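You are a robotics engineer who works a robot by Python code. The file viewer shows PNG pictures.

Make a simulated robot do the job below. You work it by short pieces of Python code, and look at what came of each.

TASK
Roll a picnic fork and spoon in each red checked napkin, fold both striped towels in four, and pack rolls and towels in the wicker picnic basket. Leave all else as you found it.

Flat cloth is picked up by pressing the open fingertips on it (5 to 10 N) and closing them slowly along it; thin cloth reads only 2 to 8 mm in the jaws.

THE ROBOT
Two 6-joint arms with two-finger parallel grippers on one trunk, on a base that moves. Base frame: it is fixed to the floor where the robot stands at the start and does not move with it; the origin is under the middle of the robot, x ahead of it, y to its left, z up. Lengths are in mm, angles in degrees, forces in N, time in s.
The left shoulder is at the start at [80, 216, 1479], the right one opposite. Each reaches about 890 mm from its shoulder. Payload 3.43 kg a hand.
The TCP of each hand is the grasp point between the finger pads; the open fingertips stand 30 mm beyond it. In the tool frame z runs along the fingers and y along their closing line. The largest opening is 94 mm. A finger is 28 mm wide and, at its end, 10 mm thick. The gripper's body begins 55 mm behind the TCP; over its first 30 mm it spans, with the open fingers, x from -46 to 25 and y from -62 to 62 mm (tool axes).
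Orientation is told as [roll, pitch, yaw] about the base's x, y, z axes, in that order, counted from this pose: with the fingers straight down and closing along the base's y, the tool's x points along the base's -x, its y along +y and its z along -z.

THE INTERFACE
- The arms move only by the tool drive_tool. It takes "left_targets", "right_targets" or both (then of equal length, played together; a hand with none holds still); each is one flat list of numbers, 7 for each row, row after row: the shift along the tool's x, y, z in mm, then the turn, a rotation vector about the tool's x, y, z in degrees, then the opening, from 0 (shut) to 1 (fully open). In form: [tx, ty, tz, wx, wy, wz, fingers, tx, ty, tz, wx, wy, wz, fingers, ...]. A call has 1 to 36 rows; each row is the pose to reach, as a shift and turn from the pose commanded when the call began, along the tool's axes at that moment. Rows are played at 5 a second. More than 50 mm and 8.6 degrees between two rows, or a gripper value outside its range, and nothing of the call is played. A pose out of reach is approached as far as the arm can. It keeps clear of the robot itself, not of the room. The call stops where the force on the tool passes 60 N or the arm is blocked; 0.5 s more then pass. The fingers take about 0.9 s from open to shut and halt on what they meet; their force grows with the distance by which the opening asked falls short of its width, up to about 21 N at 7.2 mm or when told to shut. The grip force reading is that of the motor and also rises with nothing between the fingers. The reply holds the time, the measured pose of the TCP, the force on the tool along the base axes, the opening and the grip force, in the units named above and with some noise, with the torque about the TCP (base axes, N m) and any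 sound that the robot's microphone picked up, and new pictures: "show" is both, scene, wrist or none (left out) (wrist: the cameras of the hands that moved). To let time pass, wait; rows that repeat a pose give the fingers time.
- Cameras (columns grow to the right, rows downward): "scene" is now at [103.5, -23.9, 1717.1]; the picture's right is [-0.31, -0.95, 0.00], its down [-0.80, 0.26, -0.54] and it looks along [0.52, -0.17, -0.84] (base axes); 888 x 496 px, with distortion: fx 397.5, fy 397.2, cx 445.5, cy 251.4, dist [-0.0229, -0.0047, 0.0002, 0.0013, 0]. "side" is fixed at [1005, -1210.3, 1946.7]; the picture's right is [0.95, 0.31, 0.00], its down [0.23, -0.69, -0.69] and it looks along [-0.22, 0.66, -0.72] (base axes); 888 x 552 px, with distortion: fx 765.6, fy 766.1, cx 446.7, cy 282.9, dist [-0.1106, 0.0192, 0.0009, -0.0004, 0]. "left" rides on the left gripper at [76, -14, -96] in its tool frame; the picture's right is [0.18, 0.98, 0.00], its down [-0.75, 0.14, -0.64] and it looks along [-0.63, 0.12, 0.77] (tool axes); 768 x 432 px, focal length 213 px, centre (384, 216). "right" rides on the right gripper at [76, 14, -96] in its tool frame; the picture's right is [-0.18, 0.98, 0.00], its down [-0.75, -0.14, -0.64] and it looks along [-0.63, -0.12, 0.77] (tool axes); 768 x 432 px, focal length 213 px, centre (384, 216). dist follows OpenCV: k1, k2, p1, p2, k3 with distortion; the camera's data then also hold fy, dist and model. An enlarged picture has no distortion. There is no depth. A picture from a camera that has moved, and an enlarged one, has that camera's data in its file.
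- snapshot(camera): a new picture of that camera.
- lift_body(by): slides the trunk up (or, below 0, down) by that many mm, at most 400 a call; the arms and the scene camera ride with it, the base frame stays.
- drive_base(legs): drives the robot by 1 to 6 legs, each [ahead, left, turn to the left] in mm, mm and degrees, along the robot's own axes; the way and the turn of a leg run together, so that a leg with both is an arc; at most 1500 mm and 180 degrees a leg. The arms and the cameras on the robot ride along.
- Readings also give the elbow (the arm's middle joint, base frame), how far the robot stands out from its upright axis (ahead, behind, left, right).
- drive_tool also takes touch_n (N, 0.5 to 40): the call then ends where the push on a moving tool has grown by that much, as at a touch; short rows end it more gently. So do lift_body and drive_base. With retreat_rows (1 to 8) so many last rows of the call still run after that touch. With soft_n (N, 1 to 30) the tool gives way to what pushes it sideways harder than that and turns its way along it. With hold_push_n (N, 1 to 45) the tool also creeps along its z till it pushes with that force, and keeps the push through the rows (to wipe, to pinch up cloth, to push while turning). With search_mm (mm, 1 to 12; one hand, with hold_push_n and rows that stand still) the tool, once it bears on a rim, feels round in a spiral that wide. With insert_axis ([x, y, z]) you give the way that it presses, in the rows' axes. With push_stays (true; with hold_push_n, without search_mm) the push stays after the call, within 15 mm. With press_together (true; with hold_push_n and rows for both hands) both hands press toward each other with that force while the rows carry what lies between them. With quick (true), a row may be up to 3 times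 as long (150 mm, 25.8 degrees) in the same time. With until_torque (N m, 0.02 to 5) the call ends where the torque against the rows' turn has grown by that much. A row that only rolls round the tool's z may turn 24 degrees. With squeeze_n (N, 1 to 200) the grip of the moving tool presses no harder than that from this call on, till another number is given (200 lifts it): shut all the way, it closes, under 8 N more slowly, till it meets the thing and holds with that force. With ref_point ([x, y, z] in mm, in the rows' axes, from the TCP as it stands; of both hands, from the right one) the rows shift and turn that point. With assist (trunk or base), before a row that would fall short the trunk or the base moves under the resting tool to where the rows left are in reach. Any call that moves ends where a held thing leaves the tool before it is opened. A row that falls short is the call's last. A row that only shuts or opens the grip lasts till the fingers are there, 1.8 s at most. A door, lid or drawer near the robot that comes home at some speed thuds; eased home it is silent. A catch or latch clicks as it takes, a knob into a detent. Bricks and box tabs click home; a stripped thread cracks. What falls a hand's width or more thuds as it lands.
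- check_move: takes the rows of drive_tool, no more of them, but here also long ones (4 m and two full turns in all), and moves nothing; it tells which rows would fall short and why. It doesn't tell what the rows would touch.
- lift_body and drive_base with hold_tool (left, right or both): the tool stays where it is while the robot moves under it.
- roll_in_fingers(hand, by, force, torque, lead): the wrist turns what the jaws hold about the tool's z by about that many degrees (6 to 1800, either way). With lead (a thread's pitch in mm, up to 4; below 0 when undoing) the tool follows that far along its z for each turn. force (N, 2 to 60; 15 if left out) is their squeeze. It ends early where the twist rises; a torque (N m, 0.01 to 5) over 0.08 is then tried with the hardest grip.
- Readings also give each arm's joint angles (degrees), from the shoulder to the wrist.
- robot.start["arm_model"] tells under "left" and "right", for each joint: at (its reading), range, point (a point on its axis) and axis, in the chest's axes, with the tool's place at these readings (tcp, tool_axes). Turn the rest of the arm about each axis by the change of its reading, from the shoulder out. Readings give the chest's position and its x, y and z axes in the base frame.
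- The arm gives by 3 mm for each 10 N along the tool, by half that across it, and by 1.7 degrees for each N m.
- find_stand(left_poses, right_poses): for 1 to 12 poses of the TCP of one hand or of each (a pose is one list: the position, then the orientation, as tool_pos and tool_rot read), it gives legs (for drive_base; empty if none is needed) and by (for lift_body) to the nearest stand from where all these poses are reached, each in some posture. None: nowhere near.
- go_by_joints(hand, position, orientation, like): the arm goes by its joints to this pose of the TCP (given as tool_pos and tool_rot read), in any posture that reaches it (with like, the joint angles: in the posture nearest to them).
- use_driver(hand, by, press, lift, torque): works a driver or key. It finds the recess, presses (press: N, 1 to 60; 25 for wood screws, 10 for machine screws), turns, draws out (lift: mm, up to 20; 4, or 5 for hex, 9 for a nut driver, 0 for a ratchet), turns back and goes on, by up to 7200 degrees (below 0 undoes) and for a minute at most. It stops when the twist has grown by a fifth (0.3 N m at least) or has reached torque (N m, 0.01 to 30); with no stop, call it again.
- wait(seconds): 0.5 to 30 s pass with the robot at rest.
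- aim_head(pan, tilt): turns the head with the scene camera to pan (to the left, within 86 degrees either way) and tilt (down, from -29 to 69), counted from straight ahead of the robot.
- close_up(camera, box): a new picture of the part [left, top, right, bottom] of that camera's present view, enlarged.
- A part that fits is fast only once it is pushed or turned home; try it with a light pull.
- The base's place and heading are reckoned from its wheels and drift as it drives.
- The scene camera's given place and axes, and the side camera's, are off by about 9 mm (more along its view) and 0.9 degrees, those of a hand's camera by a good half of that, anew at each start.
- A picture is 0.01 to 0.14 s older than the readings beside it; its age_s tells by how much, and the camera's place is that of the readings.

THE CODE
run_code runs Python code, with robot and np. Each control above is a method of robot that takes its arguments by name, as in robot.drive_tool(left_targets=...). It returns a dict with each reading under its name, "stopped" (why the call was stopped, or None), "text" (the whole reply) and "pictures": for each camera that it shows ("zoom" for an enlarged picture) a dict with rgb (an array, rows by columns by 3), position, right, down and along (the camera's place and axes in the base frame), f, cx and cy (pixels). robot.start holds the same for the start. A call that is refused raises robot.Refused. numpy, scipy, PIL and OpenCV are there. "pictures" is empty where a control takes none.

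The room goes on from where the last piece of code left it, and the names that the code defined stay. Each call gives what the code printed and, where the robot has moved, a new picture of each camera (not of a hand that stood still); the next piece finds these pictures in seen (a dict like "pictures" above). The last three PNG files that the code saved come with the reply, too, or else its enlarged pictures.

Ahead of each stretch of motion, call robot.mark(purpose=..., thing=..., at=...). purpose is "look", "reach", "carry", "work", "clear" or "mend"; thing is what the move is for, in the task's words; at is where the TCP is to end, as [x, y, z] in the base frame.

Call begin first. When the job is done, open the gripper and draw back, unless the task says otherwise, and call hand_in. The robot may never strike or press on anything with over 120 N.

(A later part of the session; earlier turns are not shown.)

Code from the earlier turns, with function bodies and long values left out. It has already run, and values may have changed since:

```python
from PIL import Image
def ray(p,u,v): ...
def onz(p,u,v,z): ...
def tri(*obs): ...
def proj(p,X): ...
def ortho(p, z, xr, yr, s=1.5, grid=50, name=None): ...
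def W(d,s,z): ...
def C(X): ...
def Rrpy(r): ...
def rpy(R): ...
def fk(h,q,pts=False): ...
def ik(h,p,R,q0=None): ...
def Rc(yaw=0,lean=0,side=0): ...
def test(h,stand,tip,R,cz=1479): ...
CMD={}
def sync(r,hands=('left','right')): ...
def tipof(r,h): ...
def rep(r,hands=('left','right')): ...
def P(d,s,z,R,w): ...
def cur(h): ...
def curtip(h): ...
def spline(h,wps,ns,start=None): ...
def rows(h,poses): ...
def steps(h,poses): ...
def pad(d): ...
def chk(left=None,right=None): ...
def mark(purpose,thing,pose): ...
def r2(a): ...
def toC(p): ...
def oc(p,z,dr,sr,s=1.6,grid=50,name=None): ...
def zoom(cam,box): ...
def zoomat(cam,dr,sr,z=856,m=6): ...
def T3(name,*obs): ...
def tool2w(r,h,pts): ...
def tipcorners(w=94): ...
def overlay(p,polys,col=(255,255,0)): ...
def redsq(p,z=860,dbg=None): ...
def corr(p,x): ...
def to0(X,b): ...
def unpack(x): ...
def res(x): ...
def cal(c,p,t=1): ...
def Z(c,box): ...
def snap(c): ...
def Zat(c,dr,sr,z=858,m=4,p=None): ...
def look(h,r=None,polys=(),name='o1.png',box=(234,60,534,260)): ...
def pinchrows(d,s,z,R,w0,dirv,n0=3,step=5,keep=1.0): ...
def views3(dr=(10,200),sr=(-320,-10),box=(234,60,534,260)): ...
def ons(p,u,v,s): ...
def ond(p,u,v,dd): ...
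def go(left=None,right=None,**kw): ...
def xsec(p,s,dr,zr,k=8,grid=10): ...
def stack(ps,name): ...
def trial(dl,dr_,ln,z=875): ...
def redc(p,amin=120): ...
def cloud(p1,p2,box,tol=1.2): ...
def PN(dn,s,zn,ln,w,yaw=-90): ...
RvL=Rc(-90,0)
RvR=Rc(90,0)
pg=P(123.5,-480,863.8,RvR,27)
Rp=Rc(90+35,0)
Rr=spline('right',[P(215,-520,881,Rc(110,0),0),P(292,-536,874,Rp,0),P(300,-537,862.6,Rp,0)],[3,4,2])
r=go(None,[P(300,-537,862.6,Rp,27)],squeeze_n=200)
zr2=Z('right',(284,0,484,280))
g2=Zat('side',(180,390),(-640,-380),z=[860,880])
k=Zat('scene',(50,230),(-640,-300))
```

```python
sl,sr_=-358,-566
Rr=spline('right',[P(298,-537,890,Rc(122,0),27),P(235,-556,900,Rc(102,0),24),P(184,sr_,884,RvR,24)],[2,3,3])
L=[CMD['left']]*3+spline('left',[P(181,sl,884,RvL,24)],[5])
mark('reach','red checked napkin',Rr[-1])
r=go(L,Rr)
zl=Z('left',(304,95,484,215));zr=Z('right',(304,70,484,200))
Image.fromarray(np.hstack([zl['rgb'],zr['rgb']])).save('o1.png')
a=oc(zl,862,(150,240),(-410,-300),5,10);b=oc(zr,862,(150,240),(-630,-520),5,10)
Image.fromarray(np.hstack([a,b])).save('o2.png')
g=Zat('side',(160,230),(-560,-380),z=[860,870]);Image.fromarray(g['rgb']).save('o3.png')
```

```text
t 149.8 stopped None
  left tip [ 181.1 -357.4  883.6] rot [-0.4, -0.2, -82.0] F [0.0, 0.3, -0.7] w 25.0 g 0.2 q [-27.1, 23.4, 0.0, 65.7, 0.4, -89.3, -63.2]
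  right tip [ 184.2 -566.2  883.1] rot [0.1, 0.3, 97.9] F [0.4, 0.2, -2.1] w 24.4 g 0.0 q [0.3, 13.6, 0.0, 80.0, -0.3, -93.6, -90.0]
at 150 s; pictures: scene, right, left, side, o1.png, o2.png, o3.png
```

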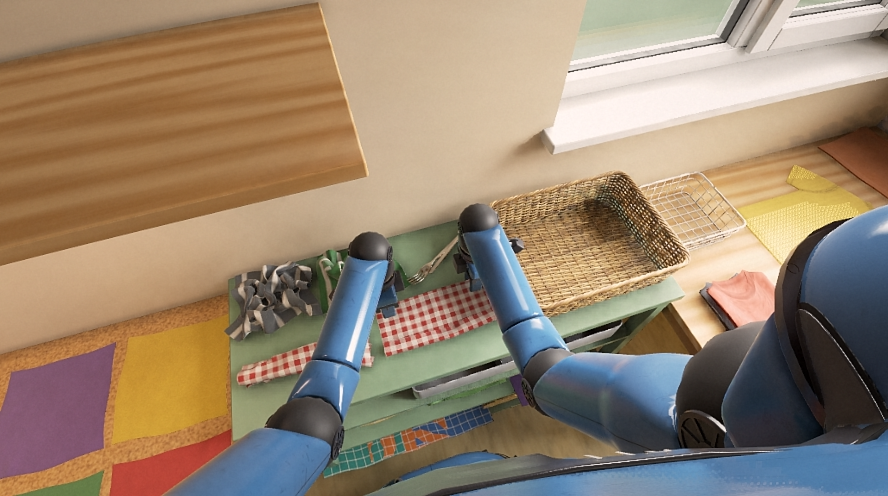

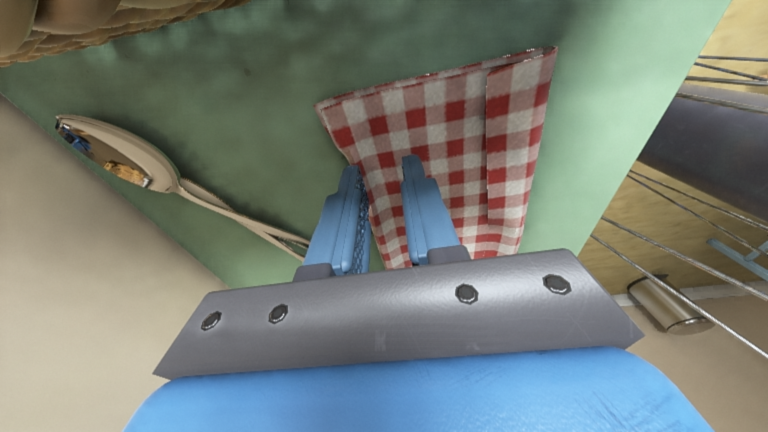

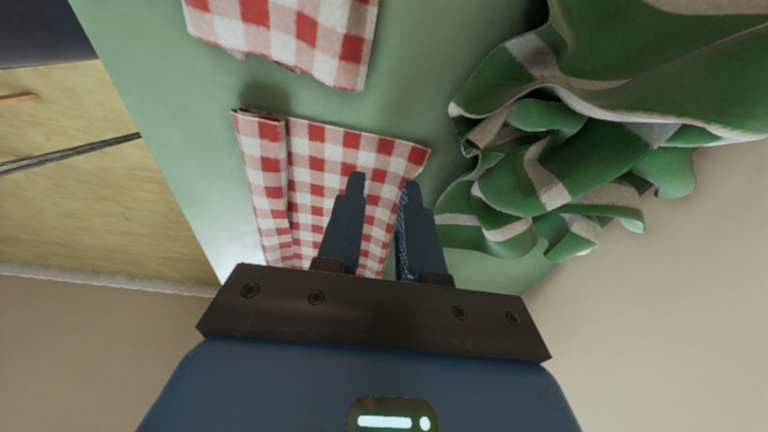

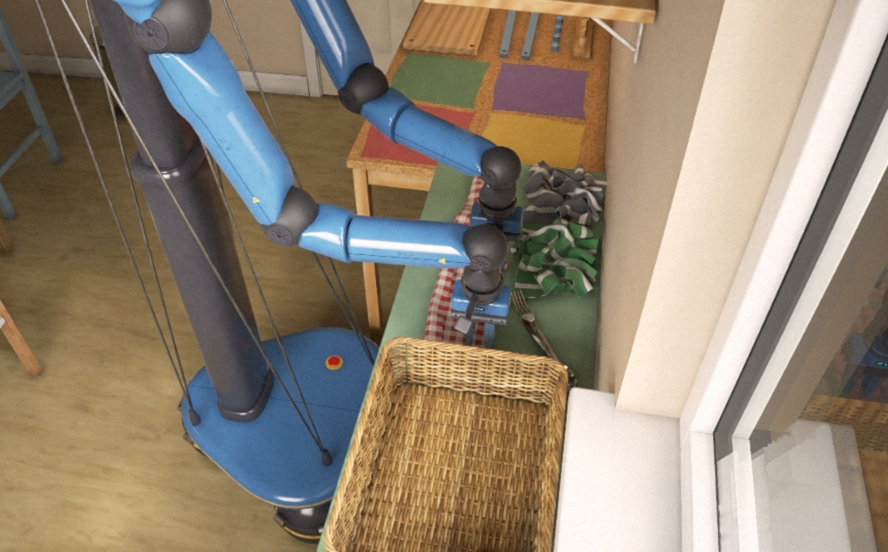

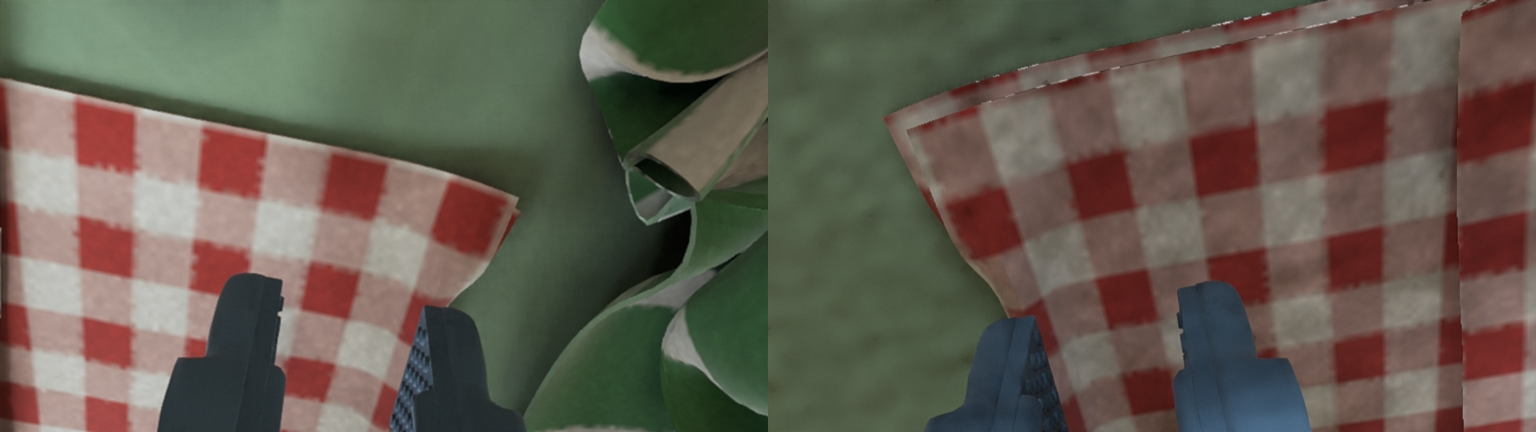

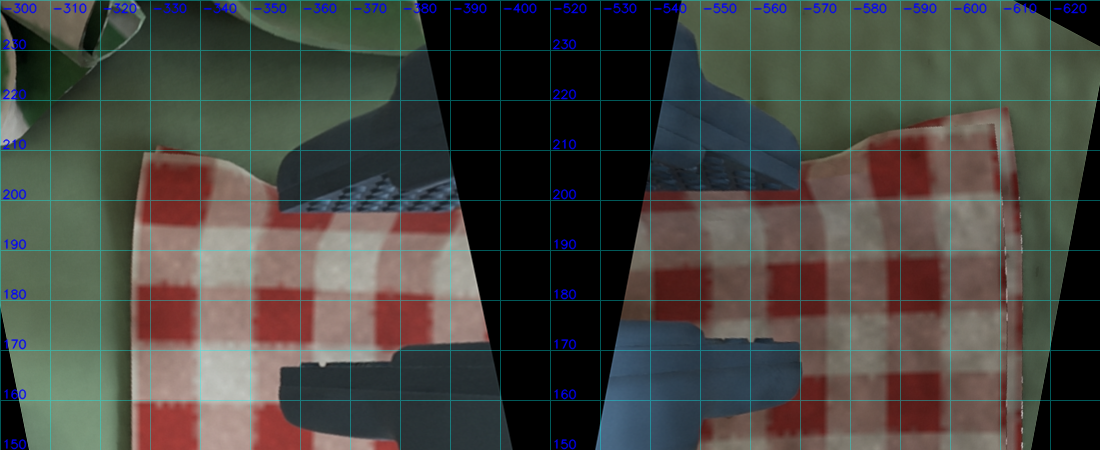

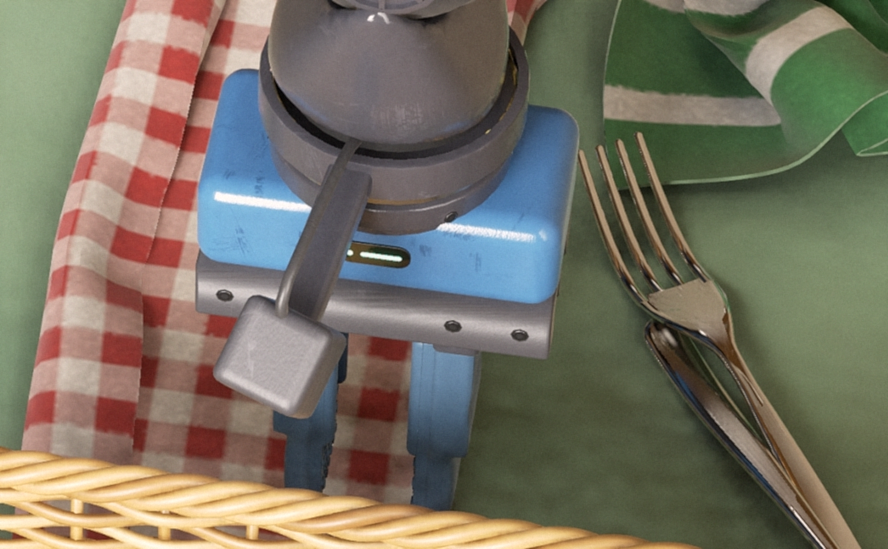

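```python
RL=Rc(-90,0.5);RR=Rc(90,0.5)
pl=P(177,sl,862.5,RL,24);pr=P(182,sr_,862.5,RR,24)
mark('reach','red checked napkin',pl)
r=go(spline('left',[P(173,sl,871,RL,24),pl],[2,2]),spline('right',[P(178,sr_,871,RR,24),pr],[2,2]))
mark('work','red checked napkin',pl)
r=go(pinchrows(177,sl,862.5,RL,24,(-1,0),n0=4,step=4),pinchrows(182,sr_,862.5,RR,24,(-1,0),n0=4,step=4),hold_push_n=6)
zl,zr,g,k=views3((60,230),(-640,-300),box=(284,60,484,220))
```

```text
t 151.1 stopped None
  left tip [ 176.7 -357.7  862.7] rot [0.1, 0.1, -82.0] F [0.0, -0.3, -0.4] w 25.0 g 0.1 q [-27.6, 23.1, 0.0, 62.3, -0.2, -85.4, -62.7]
  right tip [ 182.6 -565.8  862.1] rot [-0.1, -0.2, 98.0] F [-1.2, -0.7, 0.9] w 24.4 g 0.0 q [0.5, 13.6, 0.0, 76.2, 0.2, -89.7, -90.3]
t 153.9 stopped None
  left tip [ 169.4 -358.2  861.3] rot [0.6, -0.1, -82.0] F [2.4, -0.1, 4.6] w 2.0 g 7.3 q [-28.0, 21.7, 0.0, 64.3, -0.2, -85.4, -62.2]
  right tip [ 175.1 -565.8  861.7] rot [-0.6, 0.2, 98.0] F [1.7, 0.8, 5.3] w 2.1 g 3.6 q [0.3, 12.0, 0.0, 78.2, -0.2, -89.7, -90.0]
at 154 s; pictures: scene, right, left, side, o1.png, o2.png, o3.png
```

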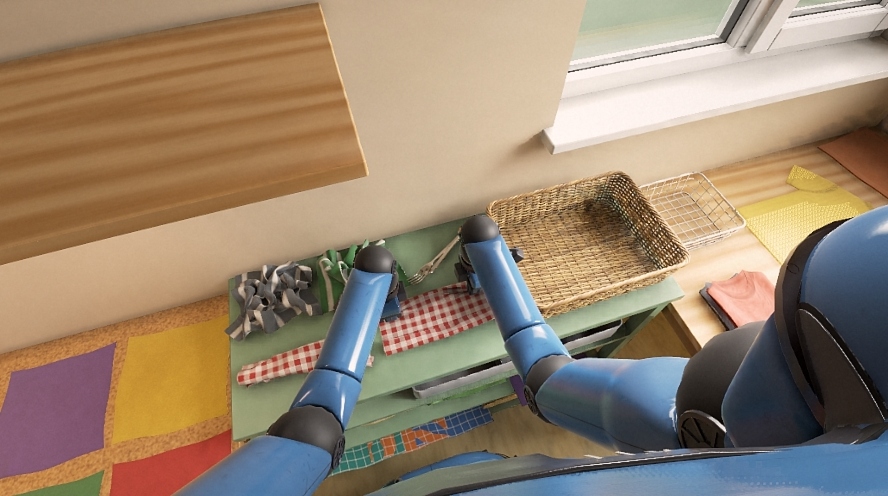

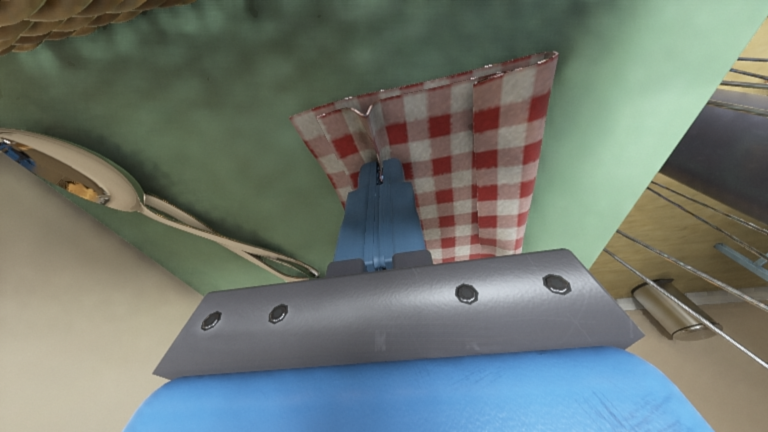

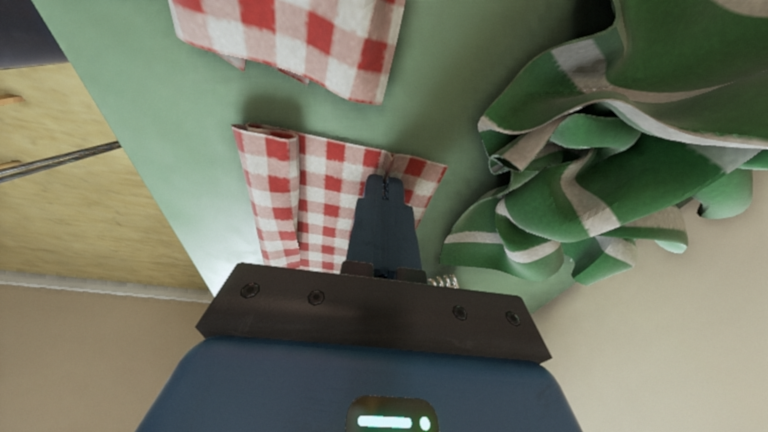

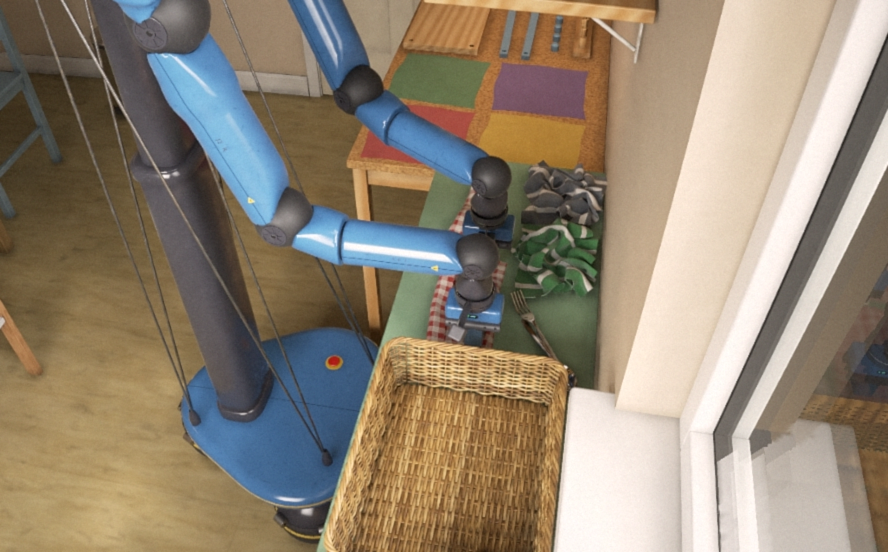

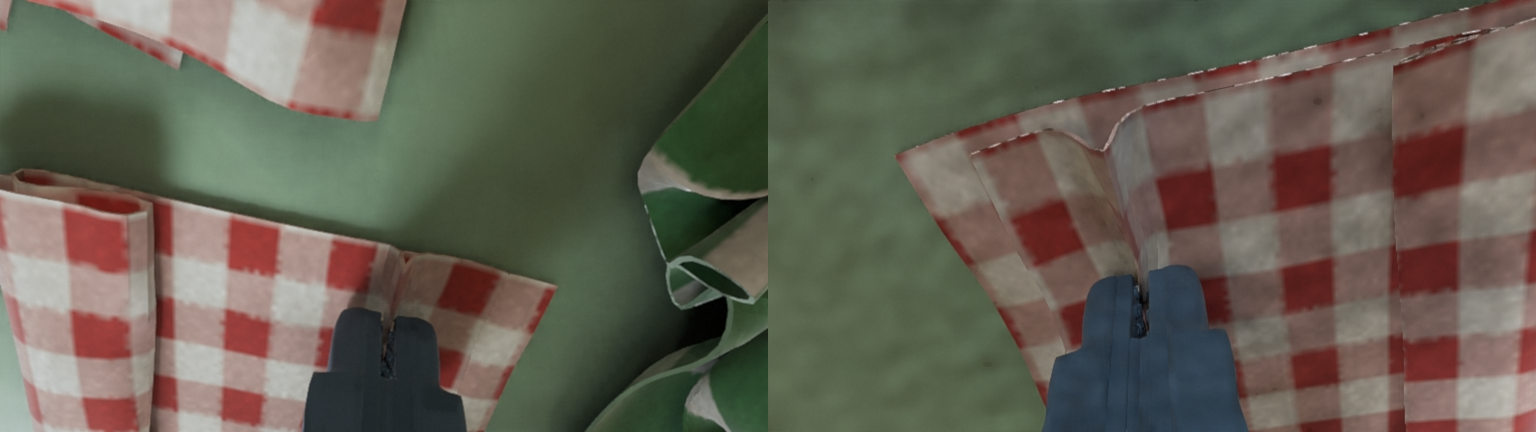

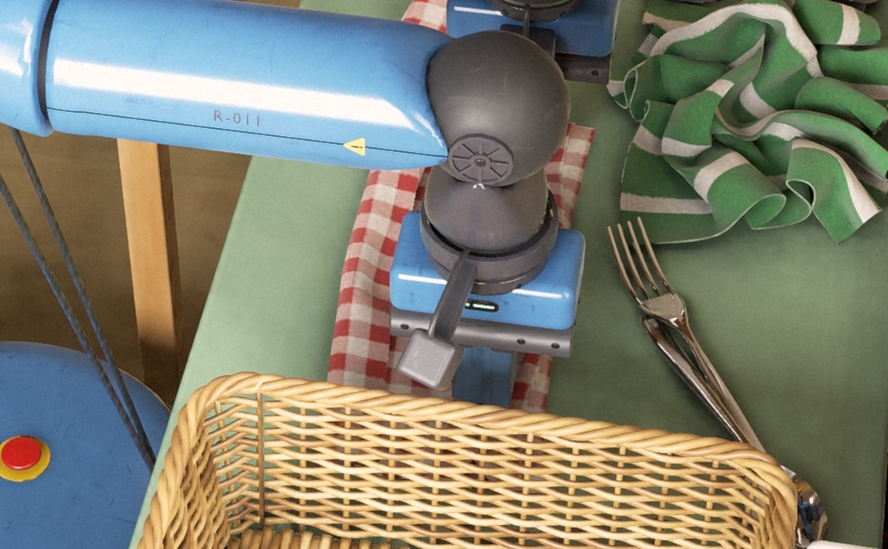

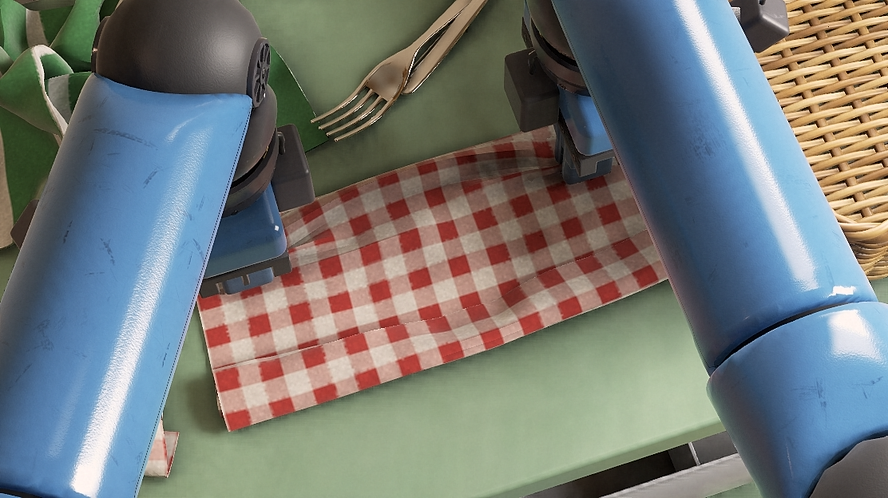

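```python
mark('work','red checked napkin',P(55,sl,868,RvL,0))
r=go(spline('left',[P(158,sl,886,Rc(-90,4),0)],[3]),spline('right',[P(163,sr_,886,Rc(90,4),0)],[3]))
zl,zr,g,k=views3((40,230),(-640,-300),box=(284,60,484,220))
```

```text
t 155.1 stopped None
  left tip [ 157.7 -357.7  885. ] rot [3.4, -0.2, -82.4] F [0.0, 0.4, -1.4] w 2.0 g 7.1 q [-29.3, 17.0, 0.0, 75.6, -1.5, -89.4, -61.4]
  right tip [ 162.6 -566.2  885.8] rot [-3.4, -0.4, 98.0] F [-0.8, 0.4, -0.6] w 2.1 g 2.8 q [0.7, 7.6, 0.0, 88.4, 0.4, -92.5, -90.3]
at 155 s; pictures: scene, right, left, side, o1.png, o2.png, o3.png
```

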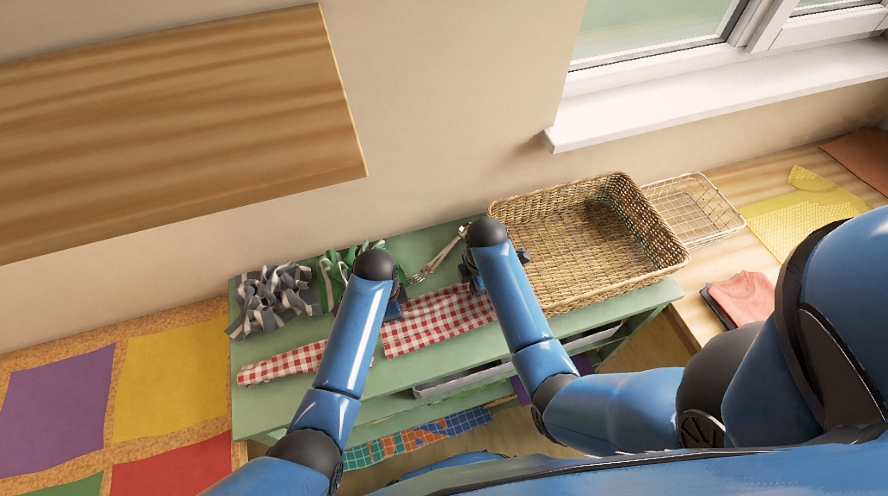

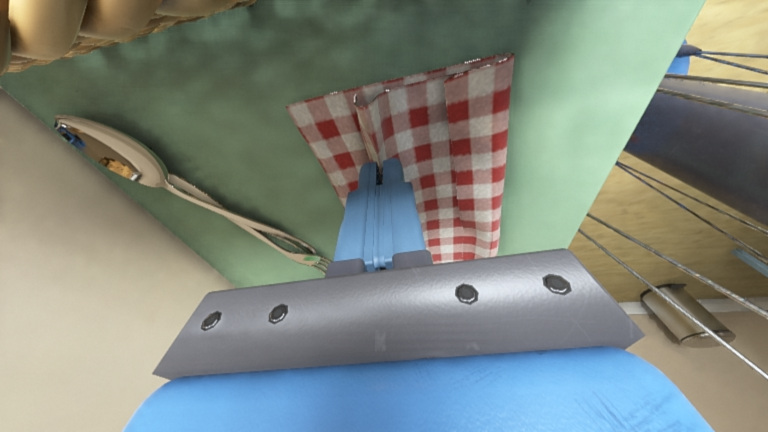

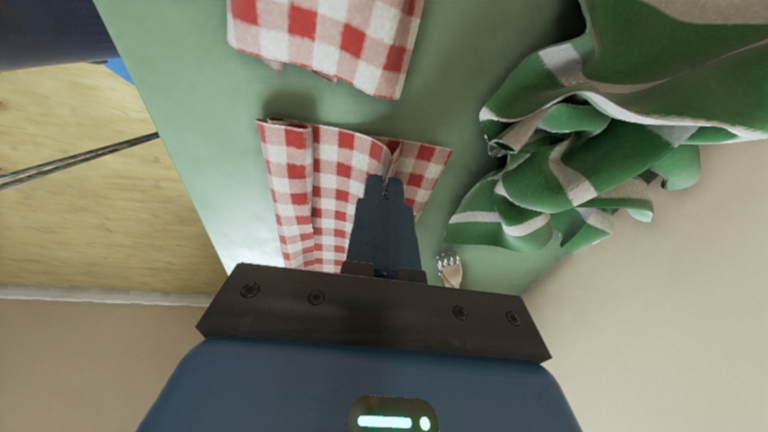

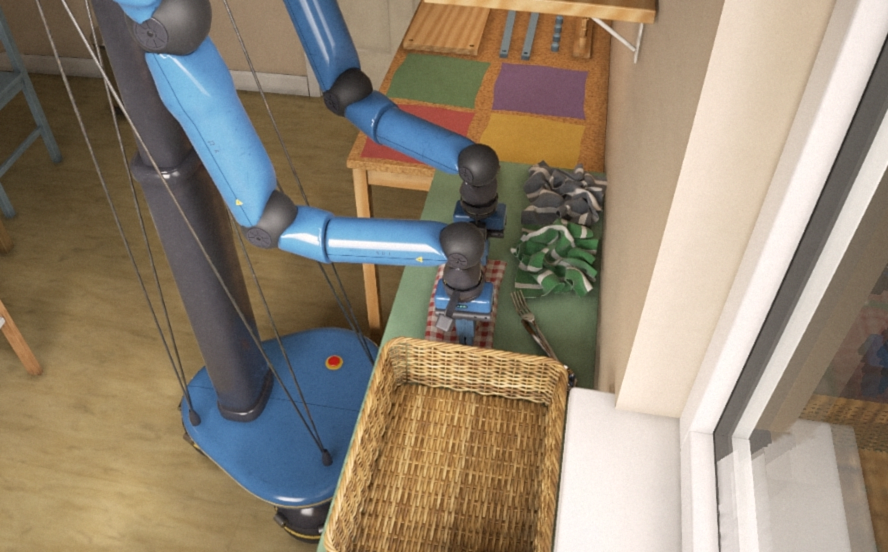

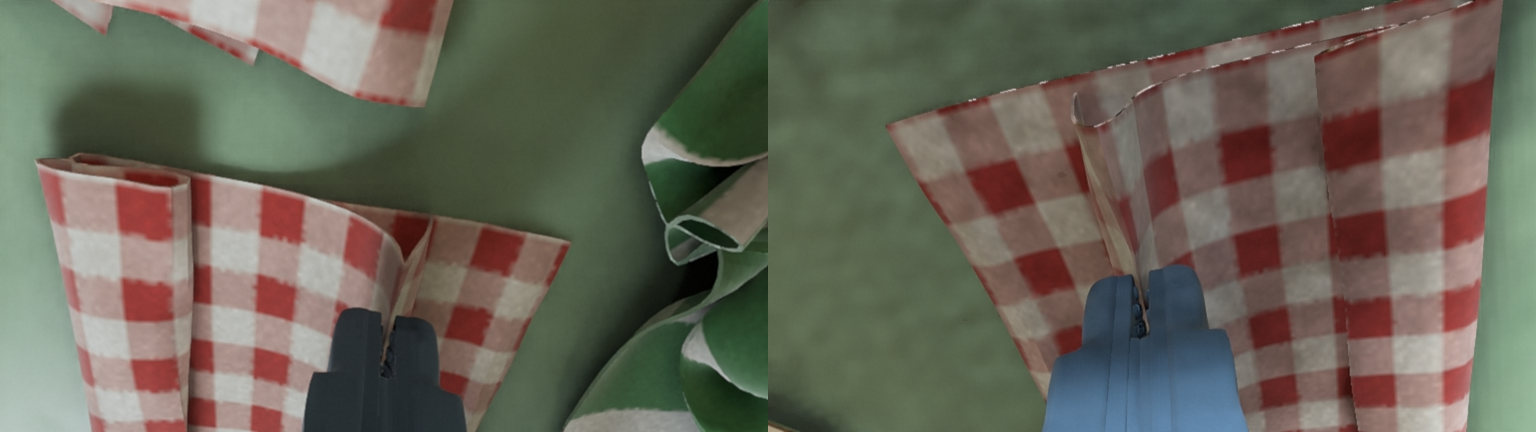

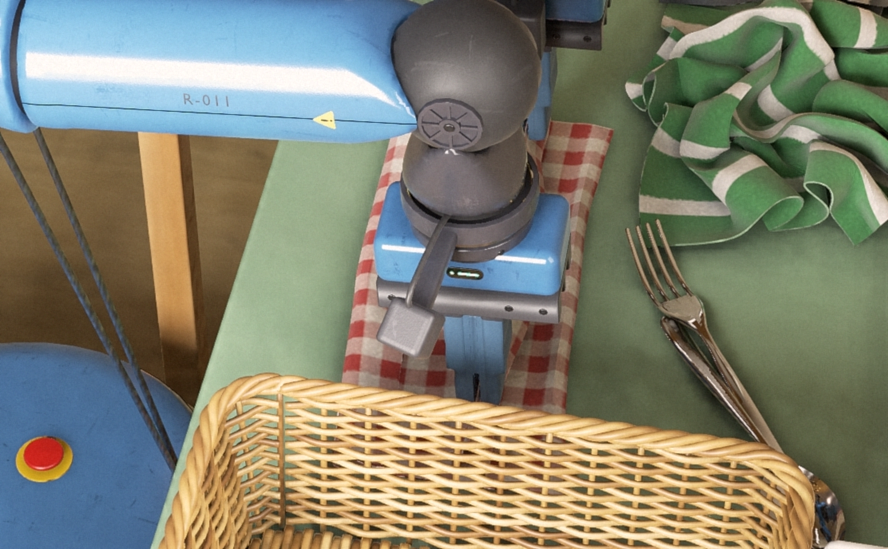

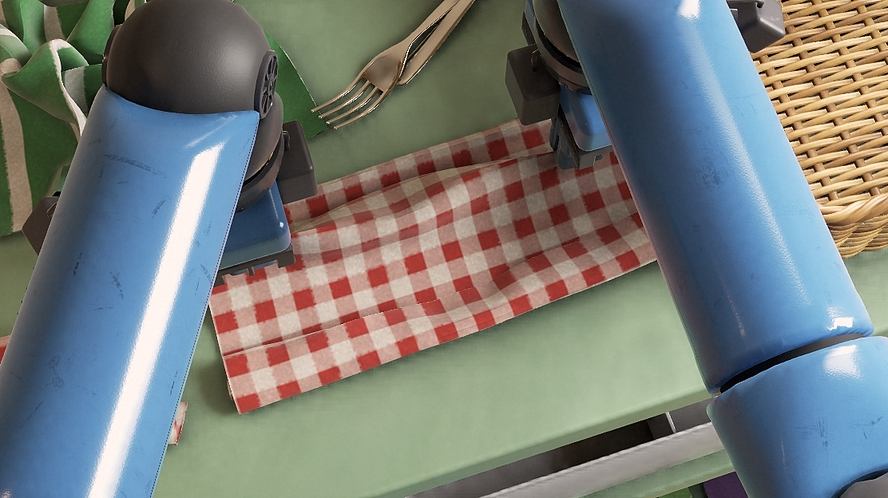

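```python
L=spline('left',[P(120,sl,904,Rc(-90,9),0),P(80,sl,893,Rc(-90,14),0),P(54,sl,870,Rc(-90,16),0)],[2,2,3])
Rr=spline('right',[P(132,sr_,904,Rc(90,9),0),P(96,sr_,893,Rc(90,14),0),P(73,sr_,871,Rc(90,16),0)],[2,2,3])
r=go(L,Rr)
zl,zr,g,k=views3((10,230),(-640,-300),box=(284,60,534,220))
```

```text
t 157.0 stopped None
  left tip [  53.5 -357.3  870.4] rot [15.5, -0.1, -82.3] F [-0.6, 1.0, 0.3] w 2.0 g 7.0 q [-42.0, -3.3, 0.0, 96.7, -10.2, -81.8, -48.1]
  right tip [  72.  -565.6  872.6] rot [-15.7, -0.3, 97.9] F [0.7, -1.7, 0.1] w 2.1 g 3.8 q [0.6, -14.3, 0.0, 107.5, 0.3, -77.5, -90.3]
at 157 s; pictures: scene, right, left, side, o1.png, o2.png, o3.png
```

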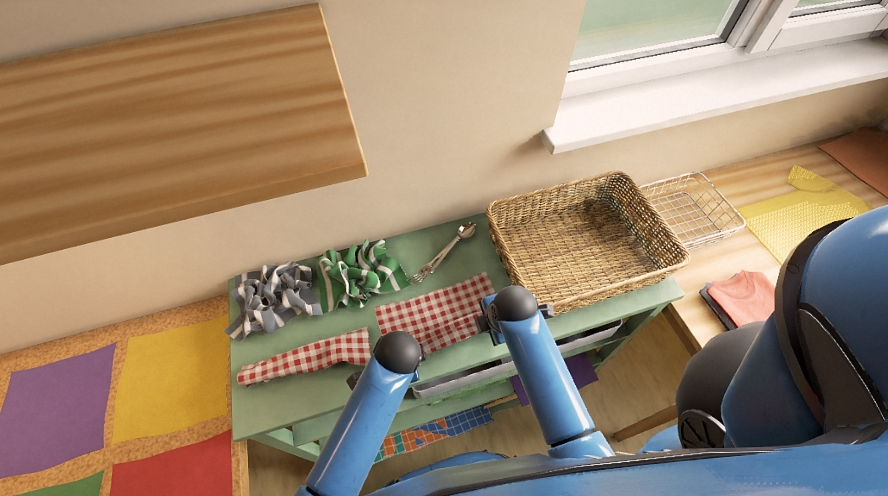

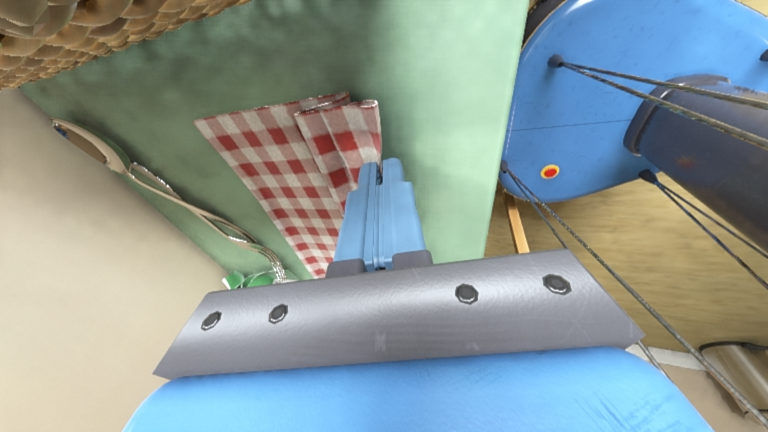

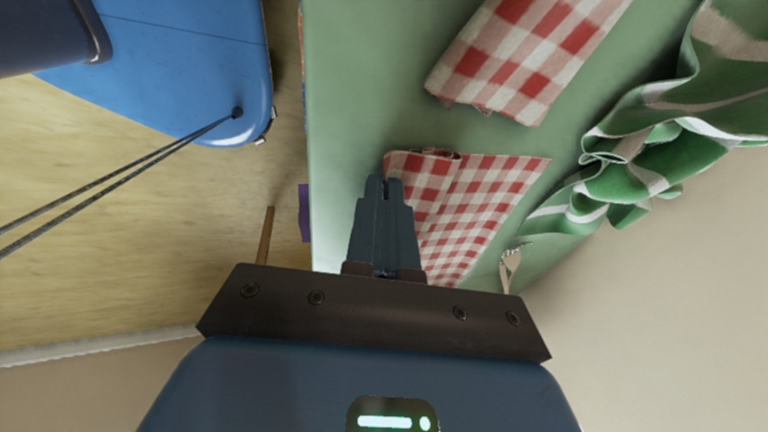

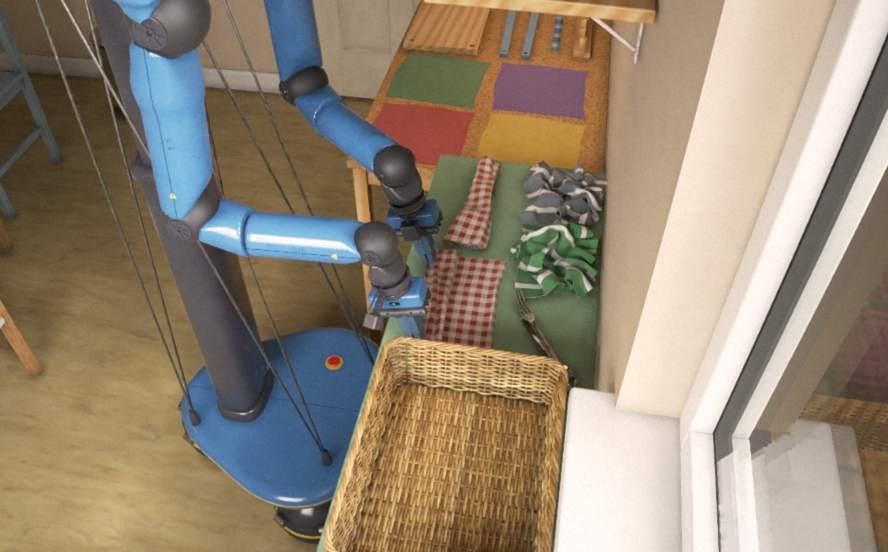

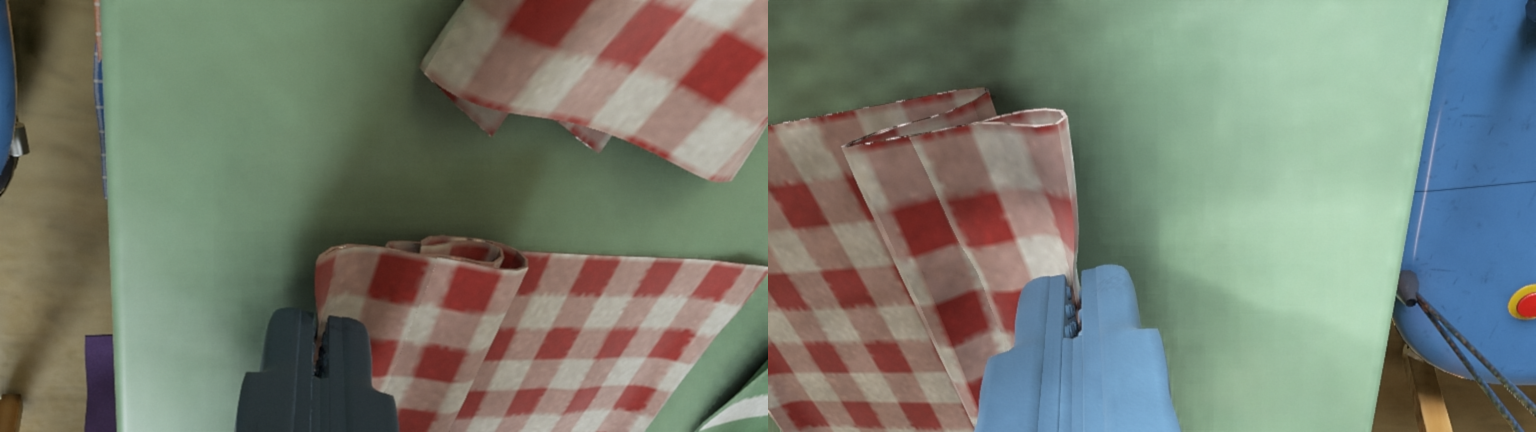

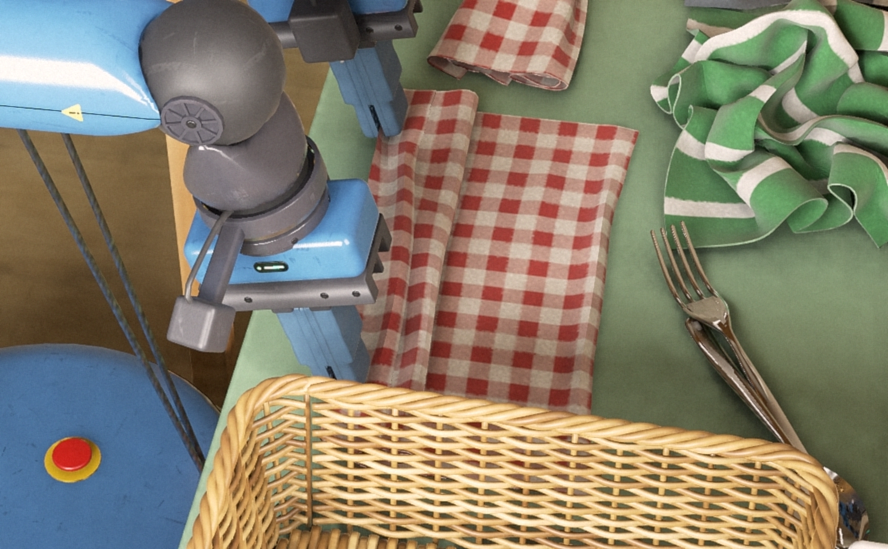

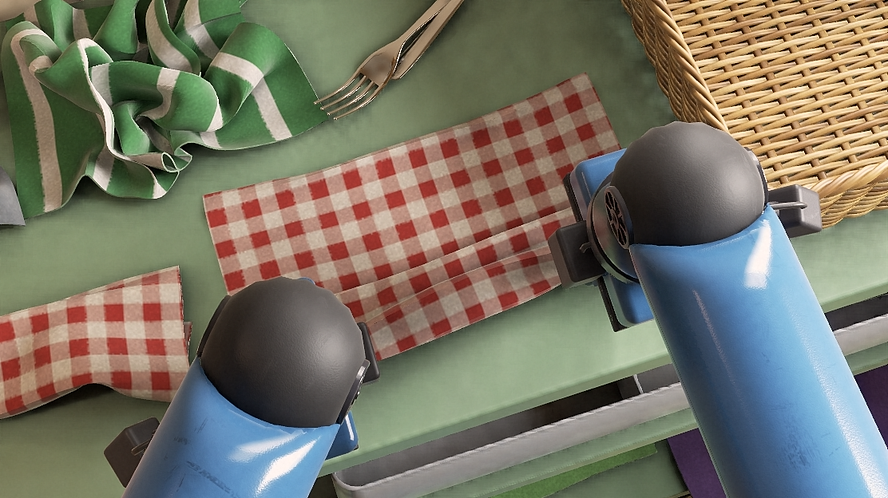

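```python
cl,cr=curtip('left'),curtip('right')
L=[P(cl[0]+2,sl,cl[2]+1,Rc(-90,16),14)];Rr=[P(cr[0]+2,sr_,cr[2]+1,Rc(90,16),14)]
mark('clear','red checked napkin',P(50,sr_,895,RvR,14))
r=go(L,Rr)
pg=P(300,-537,863.3,Rp,28)
L=spline('left',[P(48,sl,893,Rc(-90,13),16),P(110,-350,925,Rc(-90,5),24),P(180,-345,930,RvL,24)],[2,4,4])
Rr=spline('right',[P(68,sr_,895,Rc(90,13),16),P(200,-553,912,Rc(108,3),28),P(298,-537,886,Rp,28)],[2,4,4])
mark('reach','picnic fork and spoon',pg)
r=go(L,Rr)
zr2=Z('right',(284,0,484,280));Image.fromarray(zr2['rgb']).save('o1.png')
k=Zat('scene',(30,230),(-640,-300));g=Zat('side',(30,230),(-640,-300))
Image.fromarray(np.vstack([oc(k,862,(30,230),(-640,-290),3,10),oc(g,862,(30,230),(-640,-290),3,10)])).save('o3.png')
Image.fromarray(oc(zr2,867,(240,370),(-610,-460),5,10)).save('o2.png')
```

```text
t 157.8 stopped None
  left tip [  55.5 -356.9  871.4] rot [15.4, -0.1, -82.3] F [0.1, -0.3, -0.9] w 14.0 g 0.0 q [-41.7, -3.1, 0.0, 96.8, -10.1, -82.0, -48.5]
  right tip [  74.3 -566.3  873.1] rot [-15.6, -0.3, 97.9] F [0.0, -1.3, -0.8] w 14.0 g 0.1 q [0.8, -14.0, 0.0, 107.3, 0.4, -77.7, -90.5]
t 160.4 stopped None
  left tip [ 179.7 -345.   929.6] rot [-0.5, -0.1, -82.5] F [0.3, -1.0, -0.4] w 25.0 g 0.1 q [-25.8, 21.9, 0.0, 76.2, 0.3, -98.5, -64.9]
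  right tip [ 297.3 -536.7  886.2] rot [0.3, -0.2, 132.6] F [0.5, 0.3, 0.0] w 28.1 g 0.1 q [-2.5, 37.6, 0.0, 42.0, 0.0, -80.1, -121.8]
at 160 s; pictures: scene, right, left, side, o1.png, o3.png, o2.png
```

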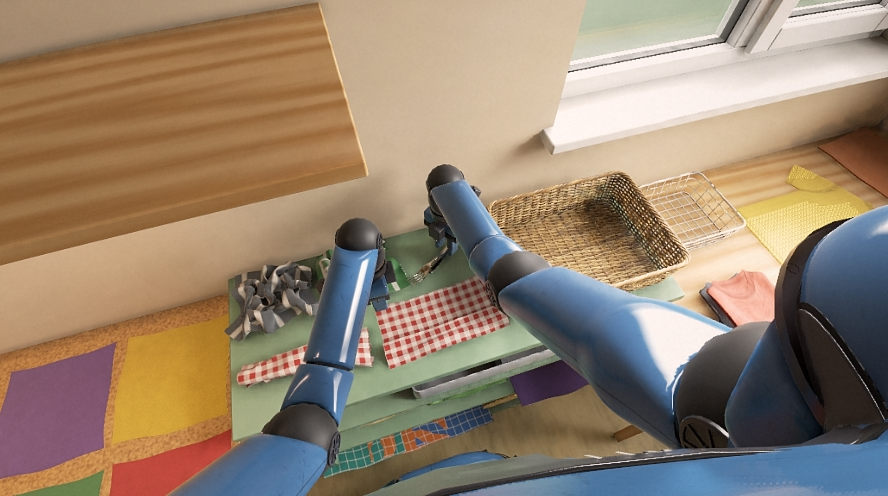

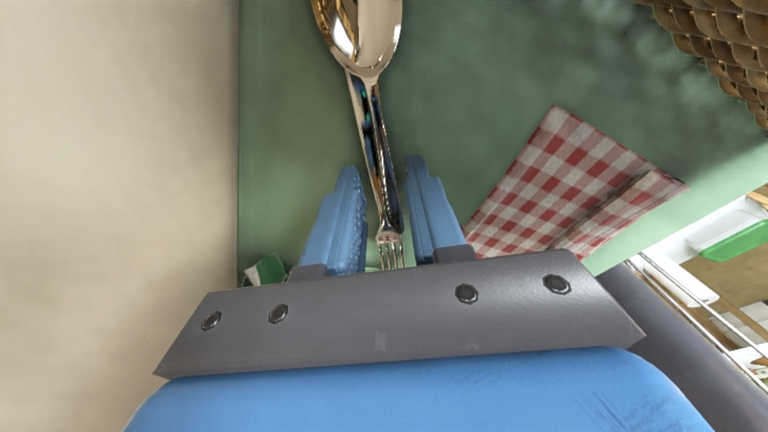

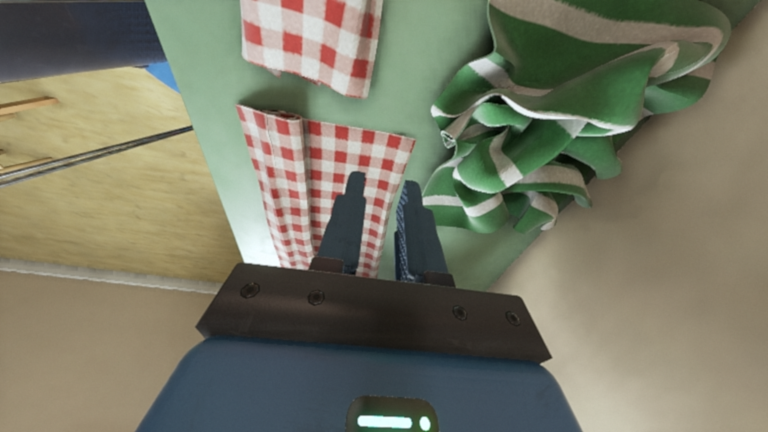

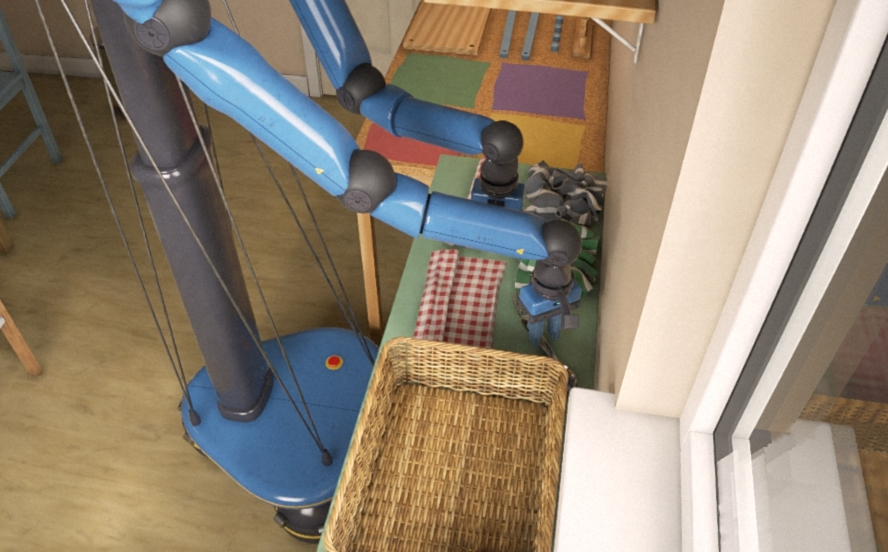

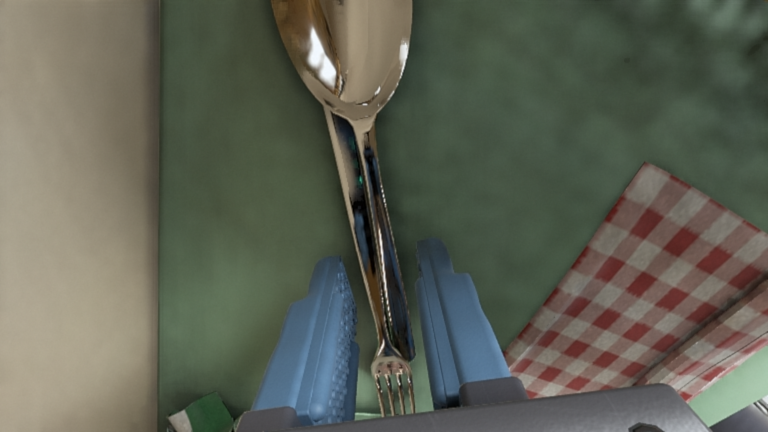

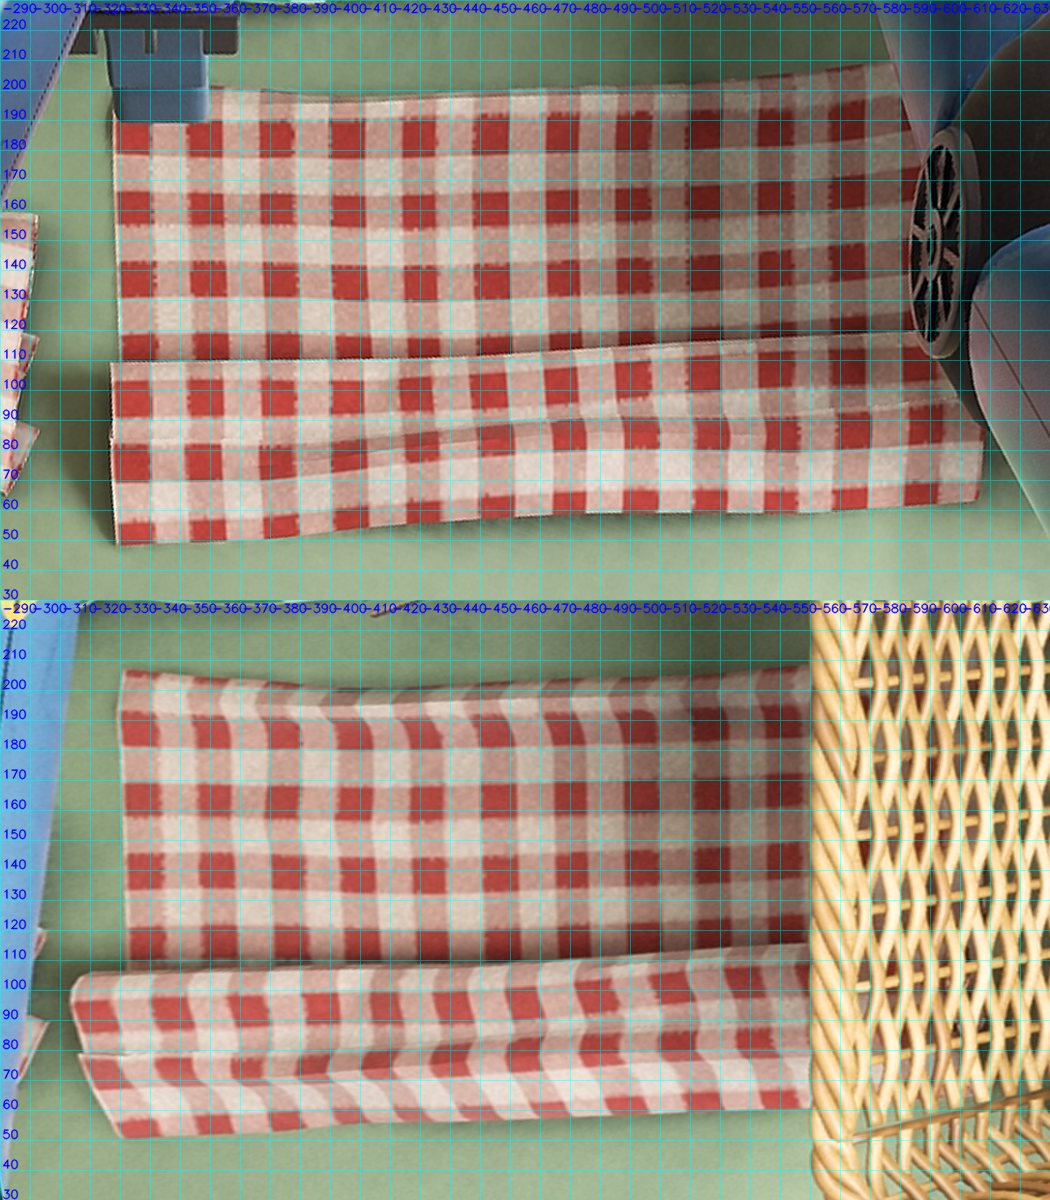

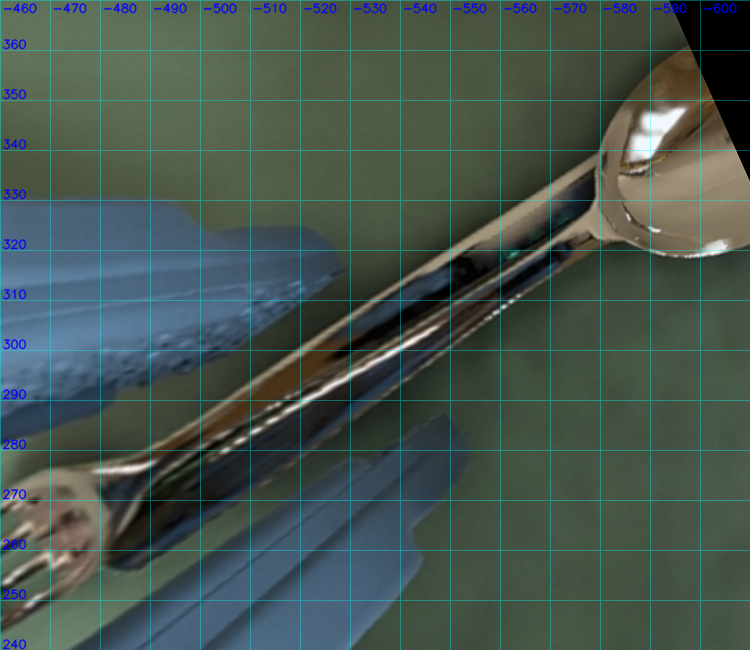

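```python
pg=P(301.5,-536,863.6,Rp,25)
r=go(None,spline('right',[P(301,-536,874,Rp,28),pg],[2,2]))
r=go(None,[P(301.5,-536,863.6,Rp,0)],squeeze_n=6)
print(r['right_width'],r['right_grasp_force'])
if r['right_grasp_force']<3: r=robot.wait(seconds=0.8);rep(r,['right'])
zr2=Z('right',(284,0,484,280));Image.fromarray(zr2['rgb']).save('o1.png')
```

```text
t 161.7 stopped None
  right tip [ 300.6 -536.2  863.4] rot [0.3, -0.3, 132.5] F [1.1, 1.4, -0.4] w 25.1 g 0.0 q [-2.6, 41.9, 0.0, 29.8, 0.1, -72.1, -121.7]
t 166.9 stopped None
  right tip [ 300.3 -536.1  863.4] rot [0.4, -0.3, 132.5] F [1.3, 1.0, 0.0] w 17.4 g 5.9 q [-2.6, 41.9, 0.0, 29.7, 0.1, -72.1, -121.7]
17.4 5.9
at 167 s; pictures: scene, right, side, o1.png
```

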